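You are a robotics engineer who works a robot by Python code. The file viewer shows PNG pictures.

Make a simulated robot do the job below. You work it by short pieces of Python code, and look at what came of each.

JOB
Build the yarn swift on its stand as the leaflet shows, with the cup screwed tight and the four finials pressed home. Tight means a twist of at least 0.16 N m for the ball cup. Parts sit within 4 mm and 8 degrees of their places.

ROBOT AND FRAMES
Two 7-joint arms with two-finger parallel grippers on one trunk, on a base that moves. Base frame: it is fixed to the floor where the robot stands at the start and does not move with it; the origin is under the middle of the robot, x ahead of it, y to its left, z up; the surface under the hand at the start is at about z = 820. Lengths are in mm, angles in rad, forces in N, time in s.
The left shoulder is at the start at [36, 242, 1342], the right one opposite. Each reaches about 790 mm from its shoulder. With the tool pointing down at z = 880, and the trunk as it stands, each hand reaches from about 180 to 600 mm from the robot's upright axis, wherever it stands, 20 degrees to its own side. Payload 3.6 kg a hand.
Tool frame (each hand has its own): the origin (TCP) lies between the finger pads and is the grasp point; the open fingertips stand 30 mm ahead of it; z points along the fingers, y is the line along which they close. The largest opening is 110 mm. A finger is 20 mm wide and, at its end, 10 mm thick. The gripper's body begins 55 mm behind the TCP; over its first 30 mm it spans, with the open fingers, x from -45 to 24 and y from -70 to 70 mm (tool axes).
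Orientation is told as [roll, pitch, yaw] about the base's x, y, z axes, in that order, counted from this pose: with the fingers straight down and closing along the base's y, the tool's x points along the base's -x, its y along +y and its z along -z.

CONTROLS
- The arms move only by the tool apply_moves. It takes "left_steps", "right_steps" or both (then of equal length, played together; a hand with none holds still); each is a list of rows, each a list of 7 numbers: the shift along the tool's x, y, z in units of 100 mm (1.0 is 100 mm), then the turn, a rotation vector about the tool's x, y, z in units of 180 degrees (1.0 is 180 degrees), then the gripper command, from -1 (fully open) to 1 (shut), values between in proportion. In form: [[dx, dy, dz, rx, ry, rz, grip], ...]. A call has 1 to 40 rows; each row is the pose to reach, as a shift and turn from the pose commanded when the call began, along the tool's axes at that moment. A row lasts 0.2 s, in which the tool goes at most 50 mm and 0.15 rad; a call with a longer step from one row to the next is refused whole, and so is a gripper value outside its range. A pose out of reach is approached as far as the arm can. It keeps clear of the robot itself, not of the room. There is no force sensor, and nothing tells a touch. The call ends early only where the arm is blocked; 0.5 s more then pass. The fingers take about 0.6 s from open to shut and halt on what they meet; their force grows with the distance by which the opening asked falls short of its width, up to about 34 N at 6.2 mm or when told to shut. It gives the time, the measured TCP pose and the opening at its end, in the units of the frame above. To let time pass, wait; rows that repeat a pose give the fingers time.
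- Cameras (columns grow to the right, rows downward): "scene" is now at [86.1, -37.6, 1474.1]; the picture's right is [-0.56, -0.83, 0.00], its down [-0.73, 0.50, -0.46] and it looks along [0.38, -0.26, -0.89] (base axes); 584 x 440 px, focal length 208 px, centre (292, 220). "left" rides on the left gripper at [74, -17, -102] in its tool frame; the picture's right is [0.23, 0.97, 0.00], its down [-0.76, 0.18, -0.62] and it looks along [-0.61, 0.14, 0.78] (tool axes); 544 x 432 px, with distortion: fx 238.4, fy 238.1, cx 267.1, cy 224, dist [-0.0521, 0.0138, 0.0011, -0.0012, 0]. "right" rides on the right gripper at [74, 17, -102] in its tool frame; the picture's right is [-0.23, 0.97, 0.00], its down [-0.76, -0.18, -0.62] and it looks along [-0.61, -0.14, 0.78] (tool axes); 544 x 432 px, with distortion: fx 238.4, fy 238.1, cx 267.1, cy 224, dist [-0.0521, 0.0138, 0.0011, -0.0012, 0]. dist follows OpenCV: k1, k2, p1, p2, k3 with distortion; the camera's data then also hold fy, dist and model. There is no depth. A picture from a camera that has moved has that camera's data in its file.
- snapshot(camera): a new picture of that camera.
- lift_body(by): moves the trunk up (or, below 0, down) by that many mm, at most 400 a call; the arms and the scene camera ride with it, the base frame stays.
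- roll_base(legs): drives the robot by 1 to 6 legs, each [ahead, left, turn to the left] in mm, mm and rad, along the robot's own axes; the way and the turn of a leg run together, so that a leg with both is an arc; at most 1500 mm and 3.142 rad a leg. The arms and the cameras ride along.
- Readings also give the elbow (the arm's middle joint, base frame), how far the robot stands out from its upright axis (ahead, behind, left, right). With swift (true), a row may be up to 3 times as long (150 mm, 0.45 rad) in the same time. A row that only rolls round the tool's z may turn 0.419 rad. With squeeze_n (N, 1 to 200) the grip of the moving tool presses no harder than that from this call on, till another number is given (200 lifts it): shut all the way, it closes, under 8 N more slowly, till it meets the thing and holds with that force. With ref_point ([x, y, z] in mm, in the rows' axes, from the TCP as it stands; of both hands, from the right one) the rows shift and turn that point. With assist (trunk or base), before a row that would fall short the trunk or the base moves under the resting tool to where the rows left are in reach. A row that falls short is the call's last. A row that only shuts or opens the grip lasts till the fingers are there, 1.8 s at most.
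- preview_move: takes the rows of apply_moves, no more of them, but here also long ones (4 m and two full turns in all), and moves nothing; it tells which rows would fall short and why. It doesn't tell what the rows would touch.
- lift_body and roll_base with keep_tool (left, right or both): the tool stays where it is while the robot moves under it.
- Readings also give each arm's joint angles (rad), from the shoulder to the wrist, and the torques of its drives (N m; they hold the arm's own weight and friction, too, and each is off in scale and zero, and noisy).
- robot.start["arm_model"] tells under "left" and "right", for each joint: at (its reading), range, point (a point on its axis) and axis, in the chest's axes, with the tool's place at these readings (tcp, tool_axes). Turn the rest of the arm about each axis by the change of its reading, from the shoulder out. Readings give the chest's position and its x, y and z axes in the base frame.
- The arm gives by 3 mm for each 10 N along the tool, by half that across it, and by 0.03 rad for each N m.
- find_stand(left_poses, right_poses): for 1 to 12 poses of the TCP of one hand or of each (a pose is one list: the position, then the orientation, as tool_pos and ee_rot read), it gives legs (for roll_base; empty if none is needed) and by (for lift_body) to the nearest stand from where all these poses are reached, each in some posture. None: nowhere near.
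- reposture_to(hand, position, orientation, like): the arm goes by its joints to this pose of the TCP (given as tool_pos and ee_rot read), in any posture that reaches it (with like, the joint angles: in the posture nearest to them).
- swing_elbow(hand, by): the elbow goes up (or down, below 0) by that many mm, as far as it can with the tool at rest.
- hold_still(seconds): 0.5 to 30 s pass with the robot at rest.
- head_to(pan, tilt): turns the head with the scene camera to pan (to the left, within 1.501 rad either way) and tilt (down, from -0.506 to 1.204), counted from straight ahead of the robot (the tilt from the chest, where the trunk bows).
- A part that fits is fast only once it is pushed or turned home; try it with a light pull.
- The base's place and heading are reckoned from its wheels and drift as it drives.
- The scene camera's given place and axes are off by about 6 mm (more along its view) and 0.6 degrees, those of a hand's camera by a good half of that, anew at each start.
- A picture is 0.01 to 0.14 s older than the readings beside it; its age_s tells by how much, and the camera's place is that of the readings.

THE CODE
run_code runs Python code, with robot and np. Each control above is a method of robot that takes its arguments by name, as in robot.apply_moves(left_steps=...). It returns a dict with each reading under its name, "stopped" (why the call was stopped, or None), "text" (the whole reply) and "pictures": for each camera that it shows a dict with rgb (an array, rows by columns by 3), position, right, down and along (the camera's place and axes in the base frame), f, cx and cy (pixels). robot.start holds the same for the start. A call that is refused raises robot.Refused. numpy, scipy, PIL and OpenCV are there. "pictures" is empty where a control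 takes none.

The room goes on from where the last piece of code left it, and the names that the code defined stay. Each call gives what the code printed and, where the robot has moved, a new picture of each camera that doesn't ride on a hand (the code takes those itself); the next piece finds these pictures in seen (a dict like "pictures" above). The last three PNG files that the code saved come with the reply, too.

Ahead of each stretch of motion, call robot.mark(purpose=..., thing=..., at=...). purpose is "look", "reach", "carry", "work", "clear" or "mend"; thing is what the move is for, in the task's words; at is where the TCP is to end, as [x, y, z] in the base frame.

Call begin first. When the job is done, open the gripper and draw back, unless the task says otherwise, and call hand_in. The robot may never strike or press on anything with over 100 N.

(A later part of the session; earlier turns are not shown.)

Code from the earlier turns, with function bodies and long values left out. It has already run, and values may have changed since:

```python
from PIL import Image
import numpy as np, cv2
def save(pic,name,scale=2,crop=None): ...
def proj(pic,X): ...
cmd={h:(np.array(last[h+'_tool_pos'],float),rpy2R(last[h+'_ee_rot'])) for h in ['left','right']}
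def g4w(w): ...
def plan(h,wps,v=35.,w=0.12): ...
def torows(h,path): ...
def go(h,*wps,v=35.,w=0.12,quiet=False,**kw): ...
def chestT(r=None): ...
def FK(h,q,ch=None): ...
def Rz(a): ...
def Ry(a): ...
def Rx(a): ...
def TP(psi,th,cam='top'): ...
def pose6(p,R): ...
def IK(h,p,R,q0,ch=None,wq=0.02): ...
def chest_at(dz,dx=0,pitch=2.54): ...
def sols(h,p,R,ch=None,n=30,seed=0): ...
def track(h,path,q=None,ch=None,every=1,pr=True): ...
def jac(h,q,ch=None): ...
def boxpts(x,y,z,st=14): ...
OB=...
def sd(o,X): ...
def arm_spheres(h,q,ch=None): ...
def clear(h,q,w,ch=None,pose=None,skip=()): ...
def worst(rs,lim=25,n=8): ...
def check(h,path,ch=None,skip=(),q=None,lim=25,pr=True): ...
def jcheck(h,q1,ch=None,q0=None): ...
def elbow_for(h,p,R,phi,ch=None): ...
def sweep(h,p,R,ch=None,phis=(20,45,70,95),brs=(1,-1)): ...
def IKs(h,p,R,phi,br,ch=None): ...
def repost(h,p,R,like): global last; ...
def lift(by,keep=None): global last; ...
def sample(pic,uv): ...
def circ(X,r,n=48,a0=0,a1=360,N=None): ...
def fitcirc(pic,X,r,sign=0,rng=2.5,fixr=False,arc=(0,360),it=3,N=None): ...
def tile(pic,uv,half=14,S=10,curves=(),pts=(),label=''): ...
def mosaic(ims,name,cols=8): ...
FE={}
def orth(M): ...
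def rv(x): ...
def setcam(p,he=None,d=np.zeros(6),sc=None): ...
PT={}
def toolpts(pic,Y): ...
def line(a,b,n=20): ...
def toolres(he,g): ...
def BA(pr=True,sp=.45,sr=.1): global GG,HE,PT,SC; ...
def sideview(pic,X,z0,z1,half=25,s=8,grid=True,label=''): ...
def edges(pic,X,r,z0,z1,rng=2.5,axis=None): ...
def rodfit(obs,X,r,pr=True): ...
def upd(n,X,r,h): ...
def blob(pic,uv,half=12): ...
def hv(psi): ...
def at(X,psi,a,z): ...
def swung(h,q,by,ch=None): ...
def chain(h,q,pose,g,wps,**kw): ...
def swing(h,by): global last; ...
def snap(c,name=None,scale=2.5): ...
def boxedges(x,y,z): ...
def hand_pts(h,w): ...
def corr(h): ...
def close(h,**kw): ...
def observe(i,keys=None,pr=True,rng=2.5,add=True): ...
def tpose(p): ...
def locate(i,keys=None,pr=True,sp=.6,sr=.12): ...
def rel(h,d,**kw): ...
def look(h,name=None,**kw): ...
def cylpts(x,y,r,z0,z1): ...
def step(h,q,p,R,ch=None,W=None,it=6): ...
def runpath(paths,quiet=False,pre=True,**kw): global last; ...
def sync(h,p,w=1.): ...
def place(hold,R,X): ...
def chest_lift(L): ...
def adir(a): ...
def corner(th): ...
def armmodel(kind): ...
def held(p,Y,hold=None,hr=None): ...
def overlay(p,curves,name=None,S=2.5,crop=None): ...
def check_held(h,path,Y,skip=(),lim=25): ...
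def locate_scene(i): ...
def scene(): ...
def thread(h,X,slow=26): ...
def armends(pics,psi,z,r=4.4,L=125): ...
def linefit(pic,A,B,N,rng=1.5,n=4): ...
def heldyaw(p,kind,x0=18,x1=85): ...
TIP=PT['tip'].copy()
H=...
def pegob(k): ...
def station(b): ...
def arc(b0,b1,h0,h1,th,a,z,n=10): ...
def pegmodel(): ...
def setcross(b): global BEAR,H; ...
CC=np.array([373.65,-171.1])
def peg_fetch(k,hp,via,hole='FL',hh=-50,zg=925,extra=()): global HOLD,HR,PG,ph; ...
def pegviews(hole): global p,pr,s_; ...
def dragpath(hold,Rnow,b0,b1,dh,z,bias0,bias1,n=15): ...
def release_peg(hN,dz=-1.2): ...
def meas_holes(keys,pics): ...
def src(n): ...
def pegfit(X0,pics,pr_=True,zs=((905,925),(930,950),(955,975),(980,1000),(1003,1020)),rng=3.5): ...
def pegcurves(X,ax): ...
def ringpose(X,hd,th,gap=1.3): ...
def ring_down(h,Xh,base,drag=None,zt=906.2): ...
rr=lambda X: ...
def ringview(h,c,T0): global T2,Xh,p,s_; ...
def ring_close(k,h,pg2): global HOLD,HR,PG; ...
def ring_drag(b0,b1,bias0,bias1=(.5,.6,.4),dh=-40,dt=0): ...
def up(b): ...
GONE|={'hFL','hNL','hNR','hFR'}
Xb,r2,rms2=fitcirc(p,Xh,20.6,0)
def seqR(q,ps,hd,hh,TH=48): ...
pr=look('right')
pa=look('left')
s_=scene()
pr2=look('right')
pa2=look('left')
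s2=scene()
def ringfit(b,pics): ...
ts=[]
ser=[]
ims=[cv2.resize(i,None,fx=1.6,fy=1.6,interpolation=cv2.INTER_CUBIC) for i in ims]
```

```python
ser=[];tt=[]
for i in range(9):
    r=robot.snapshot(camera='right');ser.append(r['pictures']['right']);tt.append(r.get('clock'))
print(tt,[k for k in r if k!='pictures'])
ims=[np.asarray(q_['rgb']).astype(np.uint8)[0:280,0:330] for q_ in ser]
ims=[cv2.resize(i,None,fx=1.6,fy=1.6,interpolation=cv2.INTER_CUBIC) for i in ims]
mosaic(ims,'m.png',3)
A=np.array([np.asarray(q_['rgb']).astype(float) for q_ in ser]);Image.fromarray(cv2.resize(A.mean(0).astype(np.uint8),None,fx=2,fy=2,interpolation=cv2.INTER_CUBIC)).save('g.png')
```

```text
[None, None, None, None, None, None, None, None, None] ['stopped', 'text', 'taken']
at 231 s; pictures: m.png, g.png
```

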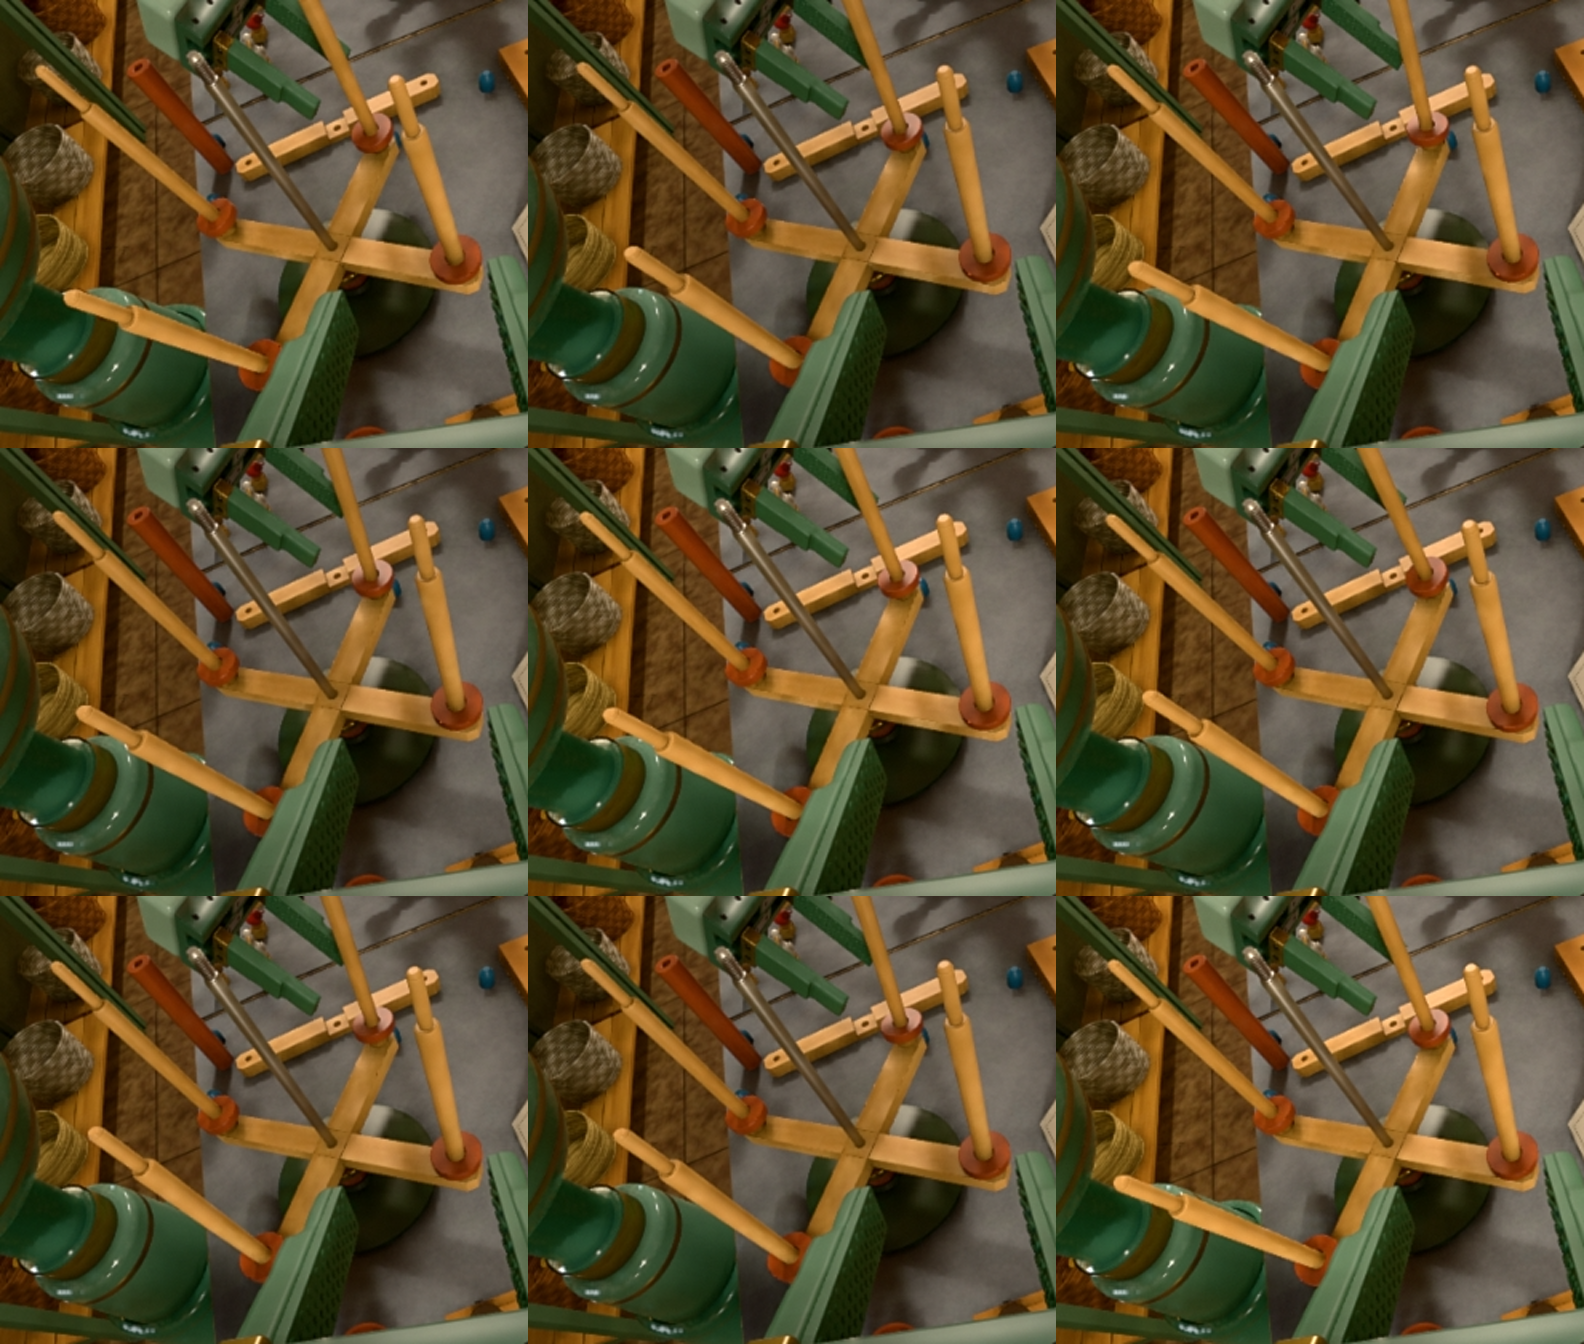

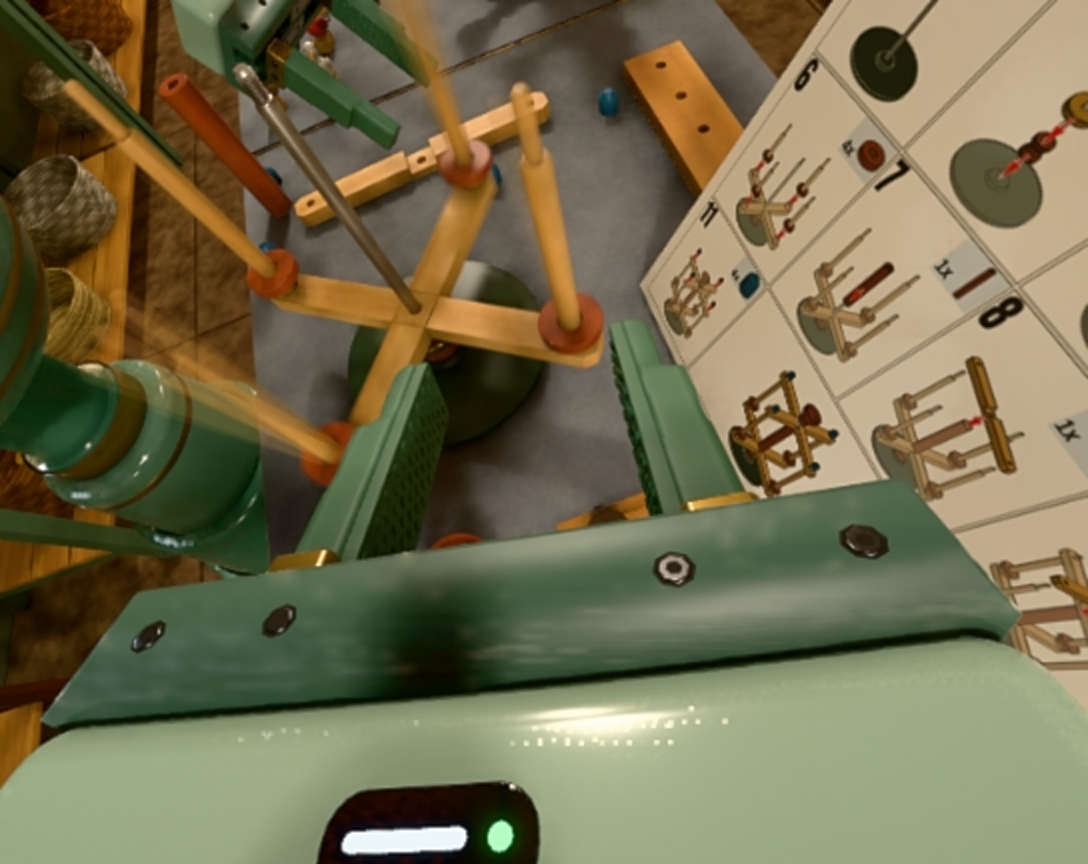

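```python
robot.mark(purpose='look',thing='rocking pegs',at=list(map(float,cmd['left'][0])))
r=robot.hold_still(seconds=3);print(r['clock'])
def series(cam='right',n=6,name='g.png',sc=2):
    ser=[];tt=[]
    for i in range(n):
        r=robot.snapshot(camera=cam);ser.append(r['pictures'][cam]);tt.append(r.get('taken'))
    A=np.array([np.asarray(q_['rgb']).astype(float) for q_ in ser]);m=A.mean(0);sdv=A.std(0).mean(2)
    im=np.concatenate([m,np.repeat(np.clip(sdv*8,0,255)[...,None],3,2)],1).astype(np.uint8)
    Image.fromarray(cv2.resize(im,None,fx=sc*.9,fy=sc*.9,interpolation=cv2.INTER_CUBIC)).save(name);print(tt,'moving px',int((sdv>14).sum()))
    return ser
ser=series()
```

```text
233.8
['', '', '', '', '', ''] moving px 0
at 234 s; pictures: scene, g.png
```

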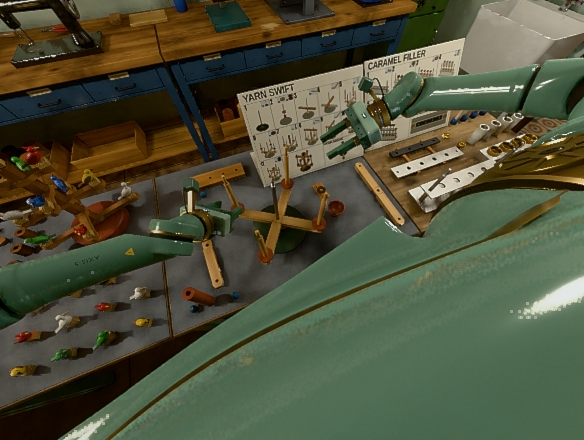

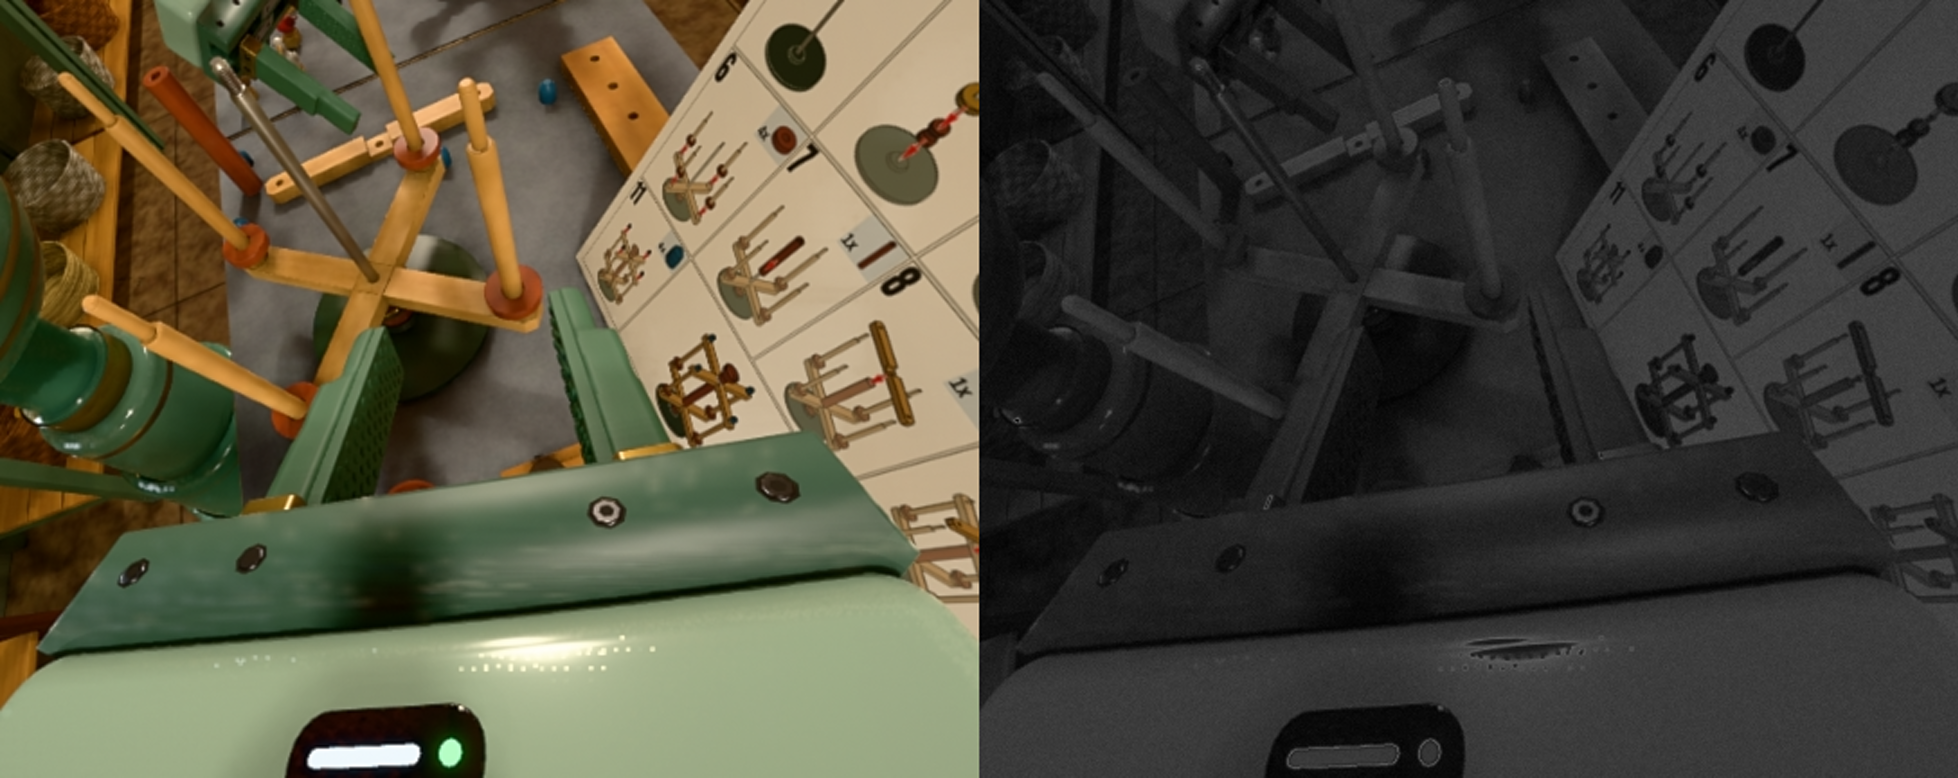

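```python
pr=look('right');pa=look('left');s_=scene()
def bear(X): return np.degrees(np.arctan2(*(X[:2]-CC)[::-1]))
for b in (-47,42,133,222):
    print(b);ringfit(b,[pr,pa,s_])
ts=[]
for q_,hf in ((pr,28),(pa,36)):
  for b in (-47,42,133,222):
    X0=np.r_[CC[:2],885.6]+hv(b)*125
    ts.append(tile(q_,proj(q_,X0+[0,0,18]),hf,200/hf,[rr(X0)]))
for q_,hf in ((pr,28),(s_,14)):
  for b in (-47,42,133,222):
    X0=np.r_[CC[:2],885.6]+hv(b)*125
    ts.append(tile(q_,proj(q_,X0+[0,0,155]),hf,200/hf,[up(b)]))
mosaic(ts,'m.png',4)
```

```text
pic 182
located 182 3 d [ 0.23 -0.22  0.11] [ 0.02 -0.06 -0.06] vs cmd [ 0.53 -0.72  1.81] rms 0.11
pic 183
located 183 4 d [-0.42  0.2  -0.05] [-0.05  0.05 -0.08] vs cmd [0.42 0.88 0.82] rms 0.06
pic 184
scene 184 7 [-0.4 -0.1  0.1]
-47
    [ 458.  -264.8  906.1] 22.18 0.47 b -48.01 r 126.1
    [ 459.  -263.3  906.1] 20.47 0.33 b -47.21 r 125.7
    [ 456.4 -260.8  906.1] 22.39 0.2 b -47.29 r 122.1
42
    [464.  -83.9 906.1] 20.52 0.25 b 43.98 r 125.6
    [464.  -85.2 906.1] 20.81 0.23 b 43.54 r 124.7
    [460.3 -84.  906.1] 21.91 0.24 b 45.14 r 122.9
133
    [288.  -79.3 906.1] 21.47 0.34 b 132.99 r 125.5
    [289.5 -79.8 906.1] 22.05 0.44 b 132.67 r 124.2
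    [287.4 -80.3 906.1] 20.99 0.34 b 133.53 r 125.3
222
    [ 281.8 -256.8  906.1] 20.64 0.4 b -136.99 r 125.6
    [ 283.1 -257.   906.1] 20.79 0.23 b -136.53 r 124.8
    [ 283.  -256.8  906.1] 20.91 0.24 b -136.62 r 124.8
at 234 s; pictures: m.png
```

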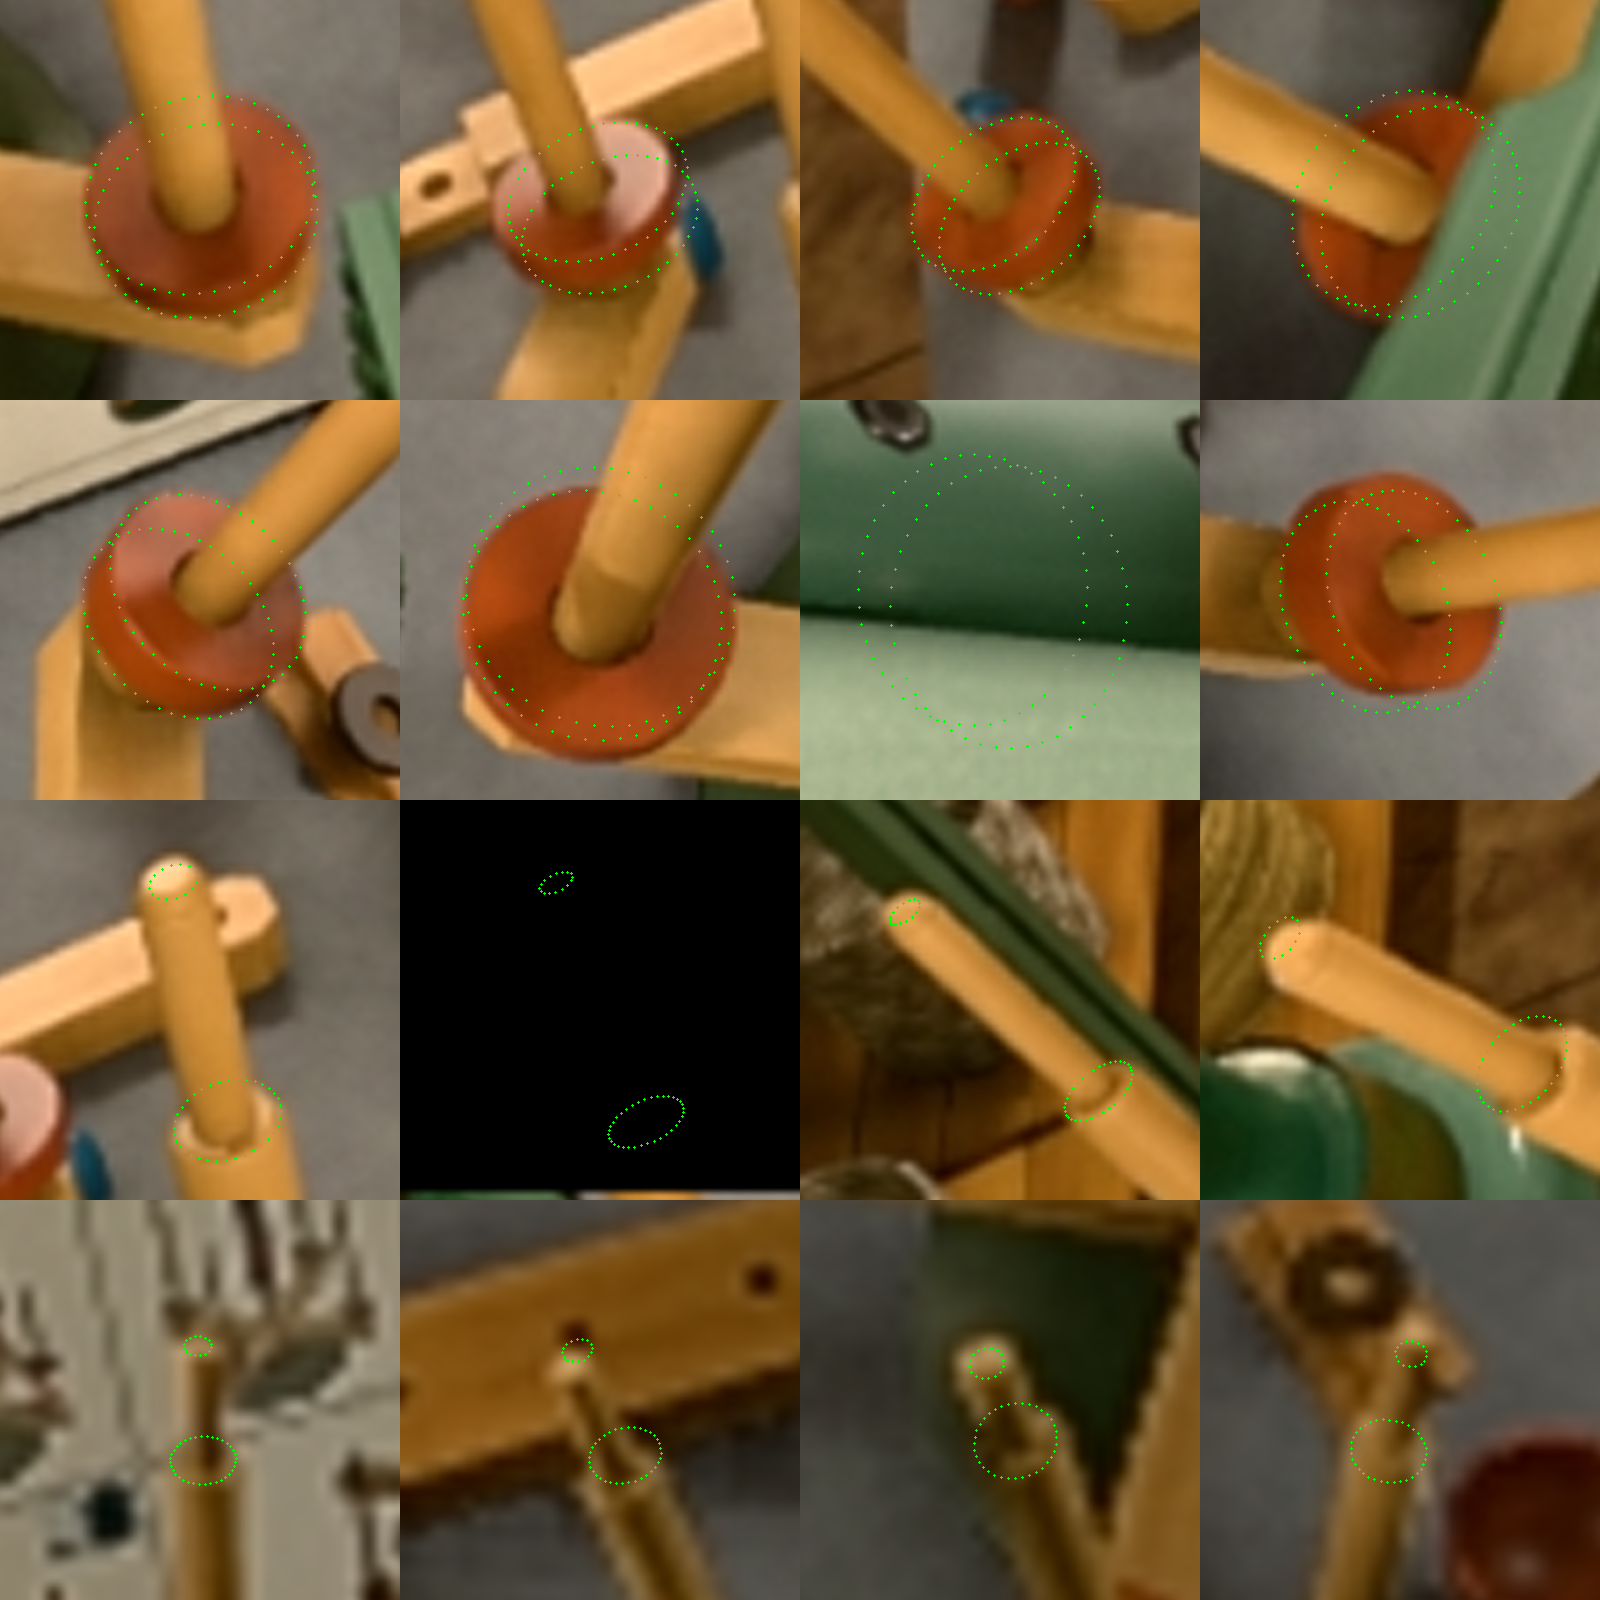

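```python
def setpegs(bA,bB):
    c=np.r_[CC[:2],885.6]
    for k,b in (('FR',bA),('NL',bA+180),('FL',bB),('NR',bB+180)):
        H[k]=c+hv(b)*125;pegob(k);OB['R'+k]=('cyl',H[k][0],H[k][1],21,897,907)
    OB['LA']=('cap',H['NL'][:2],H['FR'][:2],17,869,886);OB['LB']=('cap',H['FL'][:2],H['NR'][:2],17,869,886)
setpegs(-47.1,43.5)
print(PT['tube'],fitcirc(pr,PT['tube'],16,0),fitcirc(s_,PT['tube'],16,0),fitcirc(s_,PT['tube'],6,1),FE['tube'])
TU=PT['tube'].copy()
def tubepose(hd,th,top): 
    R=TP(hd,th);return np.array(top)-[0,0,20]-R[:,2]*10,R
for hd,hh,th in ((-85,-90,30),(-70,-85,30),(-85,-90,40)):
    pg,Rg=tubepose(hd,th,TU)
    print(hd,hh,th,np.round(pg,1))
    wps=[dict(p=[385,40,1010],R=TP((hd-50)/2,40)),dict(p=pg-Rg[:,2]*65+[6,0,0],R=Rg),dict(p=pg,v=18)]
    path=plan('left',wps);q=check('left',path,lim=30);print(robot.preview_move(left_steps=torows('left',path))['text'][:200])
    ph,Rh=tubepose(hh,th,TIP+[0,0,146])
    q,ps,g_=chain('left',q,(pg,Rg),g4w(31),[dict(p=pg+[0,0,30],v=15),dict(p=[340,20,1150]),dict(p=ph+[0,50,14],R=Rh),dict(p=ph)],lim=30,skip=('tube',))
    q,ps,g_=chain('left',q,ps,g4w(31),[dict(p=ph-[0,0,182])],lim=45,skip=('tube',))
```

```text
[289.77708399 112.87452081 959.62734202] (array([290.15459596, 112.67543897, 959.62734202]), 13.92694865439817, 0.15113569011760647) (array([289.81712344, 112.51267797, 959.62734202]), 13.752552610771247, 0.17300052152657072) (array([289.82869524, 112.85339439, 959.62734202]), 5.375187199376243, 0.10269733910512827) (950, 6, 1)
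-85 -90 30 [289.3 117.9 948.3]
  rows 13 ikerr 0.0 margin [1.08 0.84 0.07 0.15 1.67 2.08 0.1 ] min|j6| 0.5 qend [ 1.55  0.81 -2.29  2.24  0.99 -0.6  -2.74] elbow [ 269.  453. 1274.]
  clear: [(('fing', 'tube'), 7, 10)]
every row is in reach
  rows 15 ikerr 0.0 margin [0.97 0.41 0.28 0.17 0.76 1.57 0.2 ] min|j6| 0.62 qend [ 1.73  0.01 -1.52  1.6   2.02 -1.29 -2.76] elbow [ 351.  216. 1344.]
  clear: []
  rows 6 ikerr 0.0 margin [1.33 0.4  0.96 0.9  0.93 1.58 0.12] min|j6| 1.17 qend [ 1.27  0.   -1.6   1.51  1.57 -1.17 -2.88] elbow [ 333.  214. 1203.]
  clear: [(('fing', 'spindle'), 10, 3), (('body', 'spindle'), 13, 5), (('body', 'PFL'), 28, 5), (('body', 'PNL'), 29, 5), (('wrist', 'spindle'), 36, 5)]
-70 -85 30 [288.1 117.6 948.3]
  rows 13 ikerr 0.0 margin [1.34 0.84 0.34 0.05 1.89 2.01 0.56] min|j6| 0.73 qend [ 1.33  0.89 -2.08  2.31  0.83 -0.85 -2.37] elbow [ 242.  469. 1235.]
  clear: [(('fing', 'tube'), 7, 10)]
every row is in reach
  rows 15 ikerr 0.0 margin [1.06 0.41 0.49 0.09 0.81 1.66 0.31] min|j6| 0.87 qend [ 1.8   0.01 -1.59  1.63  1.99 -1.2  -2.66] elbow [ 348.  217. 1364.]
  clear: []
  rows 6 ikerr 0.0 margin [1.24 0.4  0.84 0.87 0.96 1.68 0.27] min|j6| 1.04 qend [ 1.38 -0.01 -1.73  1.54  1.54 -1.04 -2.73] elbow [ 341.  212. 1231.]
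  clear: [(('fing', 'spindle'), 10, 3), (('body', 'spindle'), 13, 5), (('body', 'PNL'), 28, 5), (('body', 'PFL'), 29, 5), (('wrist', 'spindle'), 36, 5)]
-85 -90 40 [289.2 119.3 947.3]
  rows 13 ikerr 70.9 margin [0.98 0.84 0.   0.18 1.96 2.08 0.14] min|j6| 0.11 qend [ 1.59  0.83 -2.42  2.2   0.65 -0.28 -2.64] elbow [ 264.  460. 1282.]
  clear: [(('fing', 'tube'), 7, 10)]
left hand would fall short: row 9 (row 9: joint 3, 7 at its end (1 is at the shoulder); short by 15.0 mm and 0.035 rad; another posture of the arm reaches the last pose; with assist the robot looks fo
  rows 15 ikerr 17.9 margin [0.4  0.16 0.   0.17 1.51 2.4  0.29] min|j6| 0.09 qend [ 2.47 -0.24 -2.38  1.7   0.5   0.41 -1.55] elbow [ 254.  150. 1521.]
  clear: []
  rows 6 ikerr 0.0 margin [0.6  0.16 0.15 0.81 2.42 2.55 1.49] min|j6| 0.05 qend [ 1.9  -0.24 -2.41  1.58  0.24  0.05 -1.48] elbow [ 334.  150. 1371.]
  clear: [(('fing', 'spindle'), 10, 3), (('body', 'PNL'), 17, 5), (('body', 'PFL'), 19, 5), (('body', 'spindle'), 20, 5), (('wrist', 'PNL'), 42, 5), (('wrist', 'spindle'), 44, 5)]
at 234 s; pictures: scene
```

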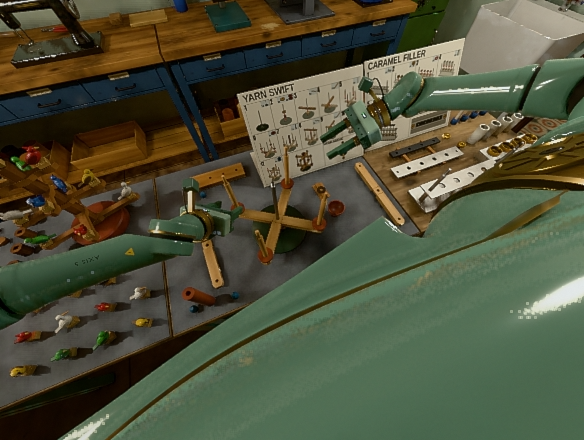

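```python
def tubepose(hd,th,top,dn=18): 
    R=TP(hd,th);return np.array(top)-[0,0,dn]-R[:,2]*10,R
for hd,hh,th in ((-70,-72,22),(-65,-65,18),(-72,-78,25)):
    pg,Rg=tubepose(hd,th,TU)
    print(hd,hh,th,np.round(pg,1))
    wps=[dict(p=[385,30,1005],R=TP((hd-50)/2,36)),dict(p=pg-Rg[:,2]*52+[10,-4,0],R=Rg),dict(p=pg,v=18)]
    path=plan('left',wps);q=check('left',path,lim=30);print(robot.preview_move(left_steps=torows('left',path))['text'][:200])
    ph,Rh=tubepose(hh,th,TIP+[0,0,146])
    w2=[dict(p=pg+[4,-4,30],v=15),dict(p=[345,0,1130]),dict(p=ph+[-4,50,14],R=Rh),dict(p=ph)]
    q,ps,g_=chain('left',q,(pg,Rg),g4w(31),w2,lim=30,skip=('tube',))
    q,ps,g_=chain('left',q,ps,g4w(31),[dict(p=ph-[0,0,182])],lim=45,skip=('tube',))
    path=plan('left',wps+w2+[dict(p=ph-[0,0,182])]);print(len(path),robot.preview_move(left_steps=torows('left',path))['text'][:300])
```

```text
-70 -72 22 [288.5 116.4 950.9]
  rows 10 ikerr 0.0 margin [1.29 0.84 0.34 0.1  1.74 1.86 0.7 ] min|j6| 0.77 qend [ 1.42  0.79 -2.11  2.31  1.01 -1.   -2.29] elbow [ 270.  446. 1249.]
  clear: [(('fing', 'tube'), 5, 7)]
every row is in reach
  rows 16 ikerr 0.0 margin [0.99 0.32 0.47 0.15 0.76 1.58 0.62] min|j6| 1.02 qend [ 1.94 -0.08 -1.68  1.57  2.09 -1.28 -2.38] elbow [ 335.  187. 1403.]
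  clear: []
  rows 6 ikerr 0.0 margin [1.09 0.28 0.71 0.92 0.86 1.63 0.63] min|j6| 1.1 qend [ 1.54 -0.12 -1.86  1.51  1.61 -1.1  -2.37] elbow [ 345.  177. 1276.]
  clear: [(('fing', 'spindle'), 10, 4), (('body', 'spindle'), 13, 5), (('wrist', 'spindle'), 34, 5), (('body', 'PNL'), 37, 5), (('body', 'PFL'), 40, 5)]
32 every row is in reach
-65 -65 18 [288.5 115.7 951.1]
  rows 10 ikerr 0.0 margin [1.29 0.84 0.37 0.1  1.67 1.75 0.86] min|j6| 0.83 qend [ 1.44  0.73 -2.12  2.31  1.07 -1.11 -2.14] elbow [ 282.  432. 1251.]
  clear: [(('fing', 'tube'), 5, 7)]
every row is in reach
  rows 16 ikerr 0.0 margin [0.97 0.27 0.47 0.15 0.71 1.48 0.77] min|j6| 1.13 qend [ 1.95 -0.13 -1.67  1.51  2.14 -1.39 -2.23] elbow [ 331.  172. 1406.]
  clear: []
  rows 6 ikerr 0.0 margin [1.08 0.24 0.72 0.97 0.81 1.52 0.78] min|j6| 1.22 qend [ 1.54 -0.17 -1.85  1.46  1.66 -1.22 -2.22] elbow [ 341.  163. 1276.]
  clear: [(('fing', 'spindle'), 10, 5), (('body', 'spindle'), 11, 5), (('wrist', 'spindle'), 32, 5)]
32 every row is in reach
-72 -78 25 [288.5 116.9 950.7]
  rows 10 ikerr 0.0 margin [1.3  0.84 0.33 0.1  1.78 1.94 0.61] min|j6| 0.75 qend [ 1.4   0.83 -2.11  2.31  0.96 -0.93 -2.38] elbow [ 261.  455. 1246.]
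  clear: [(('fing', 'tube'), 4, 7)]
every row is in reach
  rows 16 ikerr 0.0 margin [1.01 0.36 0.47 0.15 0.77 1.65 0.48] min|j6| 0.95 qend [ 1.91 -0.05 -1.67  1.59  2.07 -1.22 -2.52] elbow [ 339.  199. 1396.]
  clear: []
  rows 6 ikerr 0.0 margin [1.11 0.32 0.71 0.9  0.88 1.69 0.49] min|j6| 1.02 qend [ 1.52 -0.08 -1.86  1.53  1.59 -1.02 -2.52] elbow [ 346.  188. 1271.]
  clear: [(('fing', 'spindle'), 10, 4), (('body', 'spindle'), 14, 5), (('body', 'PNL'), 31, 5), (('wrist', 'spindle'), 35, 5), (('body', 'PFL'), 36, 5)]
32 every row is in reach
at 234 s; pictures: scene
```

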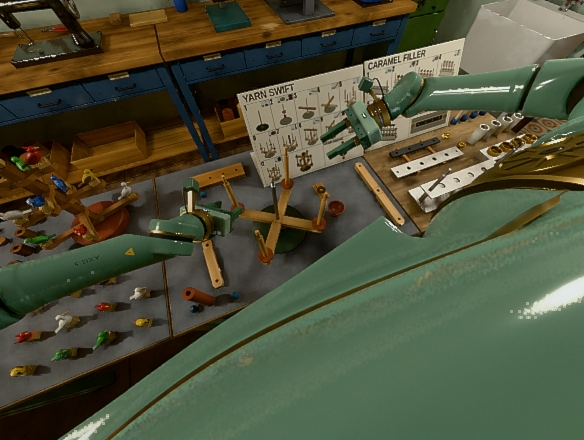

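```python
hd,hh,TH=-70,-72,22
pg,Rg=tubepose(hd,TH,TU)
wps=[dict(p=[385,20,1000],R=TP(-60,36)),dict(p=pg-Rg[:,2]*46+hv(hd)*36,R=Rg,w=52)]
path=plan('left',wps+[dict(p=pg,v=12)]);q=check('left',path,lim=30)
robot.mark(purpose='reach',thing='red tube',at=list(map(float,pg)))
go('left',*wps)
p=look('left');s_=scene();pt,Rt=tpose(p)
print(fitcirc(p,TU,14,0,4),fitcirc(p,TU,6,1))
save(p,'l.png',2)
```

```text
rows 11 ikerr 0.0 margin [1.32 0.83 0.37 0.15 1.76 1.86 0.71] min|j6| 0.79 qend [ 1.42  0.79 -2.12  2.31  1.01 -1.   -2.29] elbow [ 270.  446. 1249.]
  clear: [(('fing', 'tube'), 9, 10)]
left pos [295.6  98.9 994.4] rpy [ -0.1  22.1 110.2] w 53.5 err [0.7 0.1 0.9] [-0.04 -0.07  0.26] q [ 1.69  0.67 -2.26  2.37  1.06 -0.92 -2.14] elb [297.9, 415.5, 1313.9]
t 235.7 stopped None chest [22.5, -0.5, 1316.0]
pic 185
located 185 3 d [-0.56  0.96  0.49] [ 0.08 -0.02  0.01] vs cmd [0.13 1.1  1.34] rms 0.08
pic 186
scene 186 7 [-0.5  0.2  0.6]
(array([289.7045645 , 112.48530068, 959.62734202]), 13.86065527200979, 0.3066366616811193) (array([289.80437602, 112.86275141, 959.62734202]), 5.762906350798416, 0.20526557908857124)
at 236 s; pictures: scene, l.png
```

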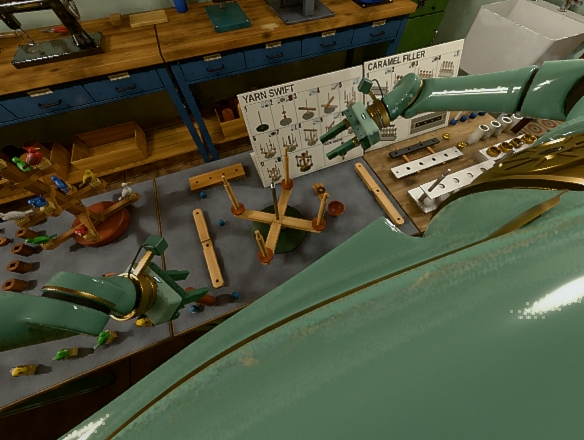

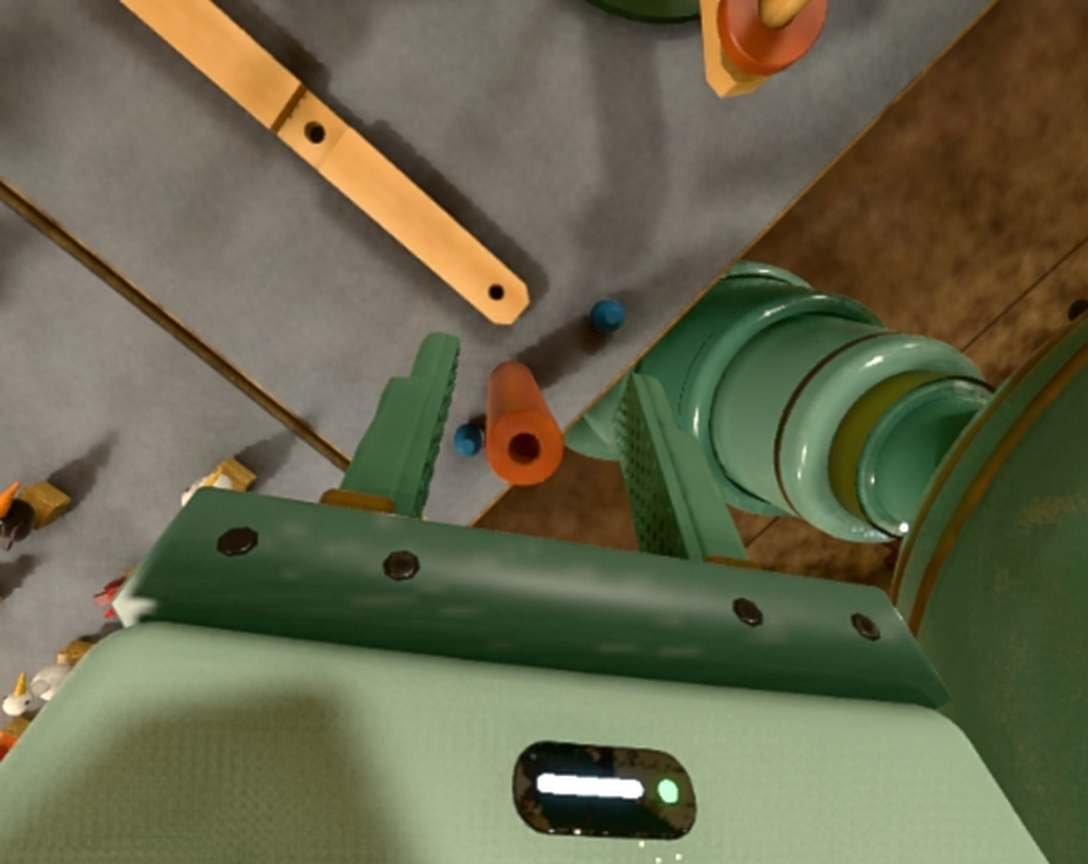

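```python
pg2=pg-[.1,.9,.9]
go('left',dict(p=pg2,v=13,w=42))
p=look('left');pt,Rt=tpose(p);Xt,r_,rms=fitcirc(p,TU,5.8,1,4);Xo,r2,rms2=fitcirc(p,Xt,13.9,0,3);print(Xt,r_,rms,Xo,r2,rms2)
loc=Rt.T@(Xt-pt);print('tube top in tool',loc)
assert abs(loc[1])<1.5
close('left');GONE.add('tube');OB.pop('tube')
PG=look('left');pt,Rt=tpose(PG);Xt,r_,rms=fitcirc(PG,Xt,5.8,1,4);Xo,r2,rms2=fitcirc(PG,Xt,13.9,0,3);print(Xt,r_,rms,Xo,r2,rms2)
HOLD=Rt.T@(Xt-pt);HR=orth(Rt+2*cmd['left'][1]).T;print(HOLD)
s_=scene();pr=look('right')
tm=np.concatenate([circ([0,0,0],5.8,30)[0],circ([0,0,0],14,48)[0],circ([0,0,-140],14,48)[0]])
mosaic([tile(PG,proj(PG,Xt),80,3.5,[held(PG,tm)]),tile(s_,proj(s_,Xt-[0,0,70]),28,10,[held(PG,tm)]),tile(pr,proj(pr,Xt-[0,0,70]),56,5,[held(PG,tm)])],'m.png',3)
```

```text
left pos [287.6 117.9 951.8] rpy [  0.1  21.9 109.7] w 42.2 err [-0.8  2.4  1.8] [ 0.03  0.07 -0.3 ] q [ 1.55  0.74 -2.25  2.32  0.94 -0.92 -2.21] elb [287.8, 435.5, 1272.5]
t 237.0 stopped None chest [21.5, -1.0, 1312.2]
pic 187
located 187 3 d [ 0.64 -0.19 -0.05] [ 0.04 -0.06 -0.04] vs cmd [-0.15  2.21  1.75] rms 0.07
[289.75100047 112.90360391 959.62734202] 5.693352761314251 0.192798338584803 [289.44121773 113.03804798 959.62734202] 13.913295963699394 0.22411749329967168
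tube top in tool [ 7.60662222  0.19516518 -5.42590667]
left pos [288.1 117.6 951.9] rpy [  0.1  21.9 110.1] w 27.0 err [-0.3  2.1  1.9] [0.09 0.09 0.04] q [ 1.55  0.74 -2.25  2.32  0.94 -0.92 -2.2 ] elb [287.2, 433.5, 1274.0]
t 237.5 stopped None chest [21.7, -1.1, 1312.2]
pic 188
located 188 2 d [ 0.16 -0.21  0.11] [-0.02 -0.03 -0.03] vs cmd [-0.13  1.9   2.01] rms 0.02
[289.76659689 112.85035212 959.62734202] 5.817749223932708 0.22399537743076323 [289.59925634 113.0061389  959.62734202] 14.056275260854441 0.3535316884901003
[ 7.28174553  0.14689027 -5.28173007]
pic 189
scene 189 7 [-0.3 -0.2  0.2]
pic 190
located 190 2 d [0.27 0.08 0.25] [ 0.09 -0.02 -0.09] vs cmd [ 1.47  0.58 -0.25] rms 0.07
at 238 s; pictures: scene, m.png
```

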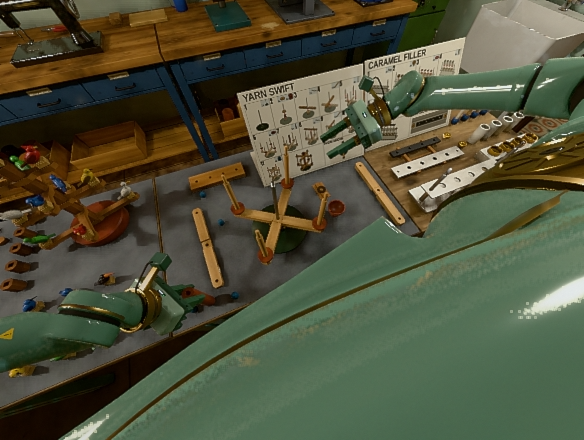

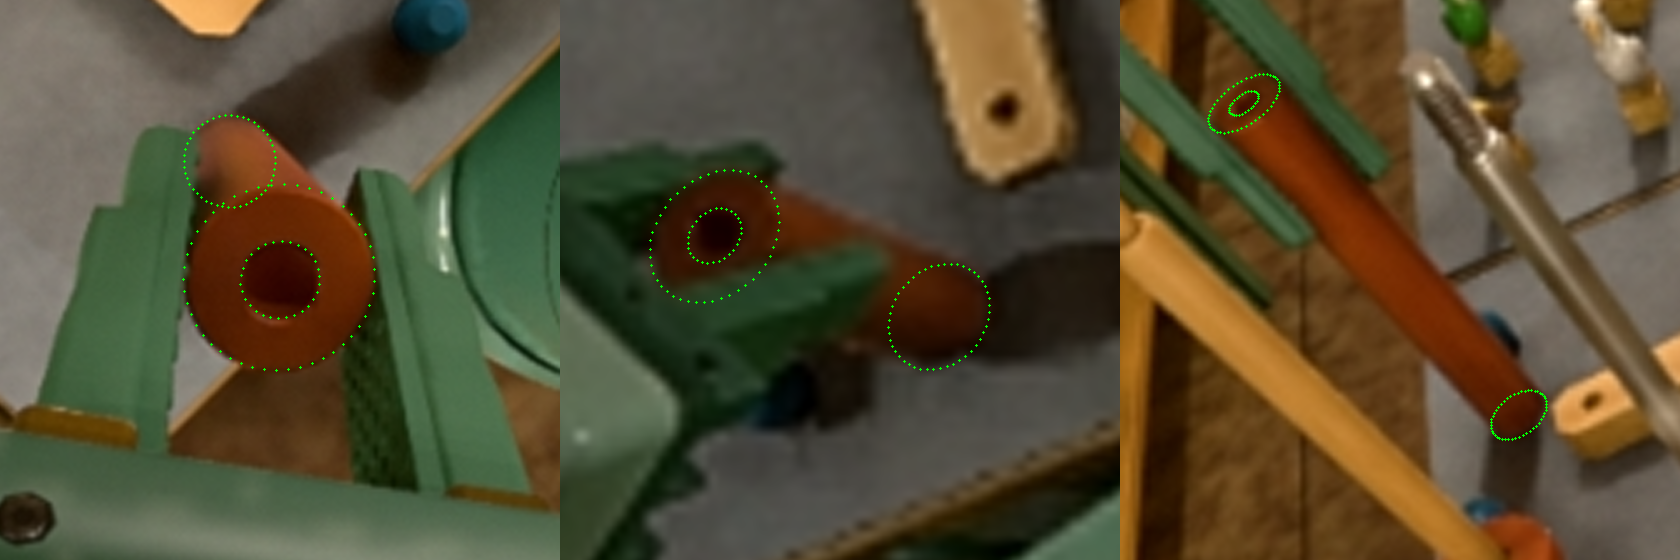

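```python
Rh=Rz(hh-hd)@cmd['left'][1];ph=place(HOLD,Rh,TIP+[0,0,146])-[0,1,1]
wps=[dict(p=pg2+[2,-3,26],v=13),dict(p=[345,5,1140]),dict(p=ph+[-6,60,16],R=Rh),dict(p=ph+[0,6,8],v=28),dict(p=ph,v=8)]
path=plan('left',wps);check('left',path,lim=30,skip=('table',));check_held('left',path,np.concatenate([circ([0,0,z],14,16)[0] for z in np.linspace(-140,0,8)])@HR.T+HOLD,lim=35)
robot.mark(purpose='carry',thing='red tube',at=list(map(float,place(HOLD,Rh,np.r_[TIP[:2],1025.6]))))
go('left',*wps)
def tubeview():
    global p,pr,s_,Xb,Xt
    p=look('left');pr=look('right');s_=scene();Xb=held(p,[0,0,-140]);Xt=held(p,[0,0,0]);print('bottom-tip',np.round(Xb-TIP,2),'top',np.round(Xt-TIP,2))
    c=[held(p,tm),np.r_[circ(TIP,3,16)[0],circ(TIP-[0,0,15],5,20)[0],circ(TIP-[0,0,60],5,20)[0]]]
    mosaic([tile(p,proj(p,Xt),80,3.5,c),tile(s_,proj(s_,TIP+[0,0,10]),28,10,c),tile(pr,proj(pr,TIP-[0,0,10]),35,8,c)],'m.png',3)
    for q_ in (s_,pr):
        z0=max(Xb[2]+6,900);print('  tube edges',np.round(edges(q_,Xb,14,z0,z0+14,3)[:2],2),np.round(edges(q_,Xb,14,z0,z0+14,3)[2],2),'spindle',np.round(edges(q_,TIP,5,Xb[2]-60,Xb[2]-35,3)[:2],2))
tubeview()
```

```text
rows 17 ikerr 0.0 margin [0.94 0.32 0.37 0.14 0.73 1.61 0.6 ] min|j6| 0.96 qend [ 1.96 -0.08 -1.7   1.58  2.1  -1.25 -2.39] elbow [ 334.  187. 1409.]
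  clear: []
  clear: [(('held', 'table'), 6, 0), (('held', 'spindle'), 9, 16), (('held', 'A1'), 20, 1), (('held', 'fin4'), 25, 0)]
left pos [ 372.7 -168.1 1200.7] rpy [  0.3  21.9 107.9] w 27.0 err [ 0.4 -0.1  1.5] [ 0.03  0.29 -0.16] q [ 2.05 -0.1  -1.78  1.57  2.18 -1.14 -2.46] elb [320.5, 184.8, 1430.2]
t 241.5 stopped None chest [21.9, -0.6, 1311.8]
pic 191
located 191 5 d [-0.13  0.27 -0.53] [0.16 0.   0.08] vs cmd [0.24 0.14 0.97] rms 0.07
pic 192
located 192 2 d [0.05 0.06 0.26] [ 0.09  0.01 -0.02] vs cmd [ 1.25  0.36 -0.24] rms 0.08
pic 193
scene 193 7 [-0.1 -0.4  0.1]
bottom-tip [-0.4  -0.47  5.95] top [  0.27  -0.88 145.95]
  tube edges [-0.33 13.33] [-0.43 -0.9   0.  ] spindle [-0.52  4.57]
  tube edges [ 0.45 13.79] [0.99 0.11 0.  ] spindle [0.66 4.83]
at 241 s; pictures: scene, m.png
```

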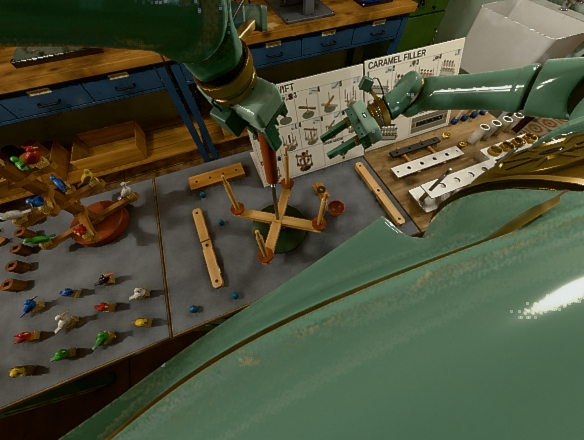

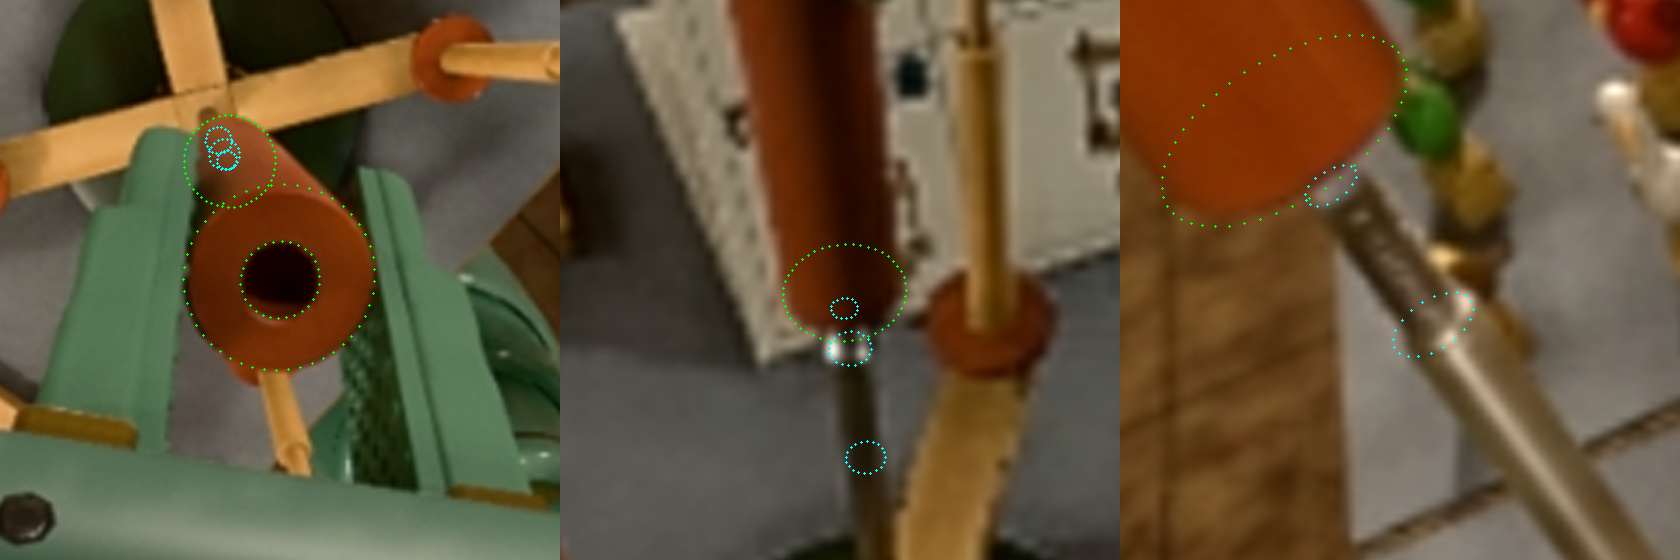

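```python
go('left',rel('left',[.4,.6,-3]),rel('left',[.4,.6,-31],v=7));tubeview()
```

```text
left pos [ 372.  -166.8 1168.4] rpy [  0.3  21.9 107.9] w 27.0 err [-0.7  0.6  0.2] [ 0.03  0.29 -0.16] q [ 2.   -0.1  -1.82  1.59  2.09 -1.09 -2.44] elb [330.6, 183.8, 1415.5]
t 242.9 stopped None chest [22.0, -0.6, 1311.8]
pic 194
located 194 4 d [0.31 0.22 0.29] [ 0.06 -0.06  0.05] vs cmd [-0.42  0.8   0.49] rms 0.05
pic 195
located 195 2 d [0.07 0.09 0.29] [ 0.1  -0.   -0.02] vs cmd [ 1.37  0.39 -0.31] rms 0.08
pic 196
scene 196 7 [-0.2 -0.4  0. ]
bottom-tip [ -0.52   0.54 -25.52] top [ -0.     0.39 114.48]
  tube edges [-0.36 13.49] [-0.42 -0.91  0.  ] spindle [1.06 3.72]
  tube edges [ 0.89 13.78] [0.99 0.11 0.  ] spindle [0.69 4.86]
at 243 s; pictures: scene, m.png
```

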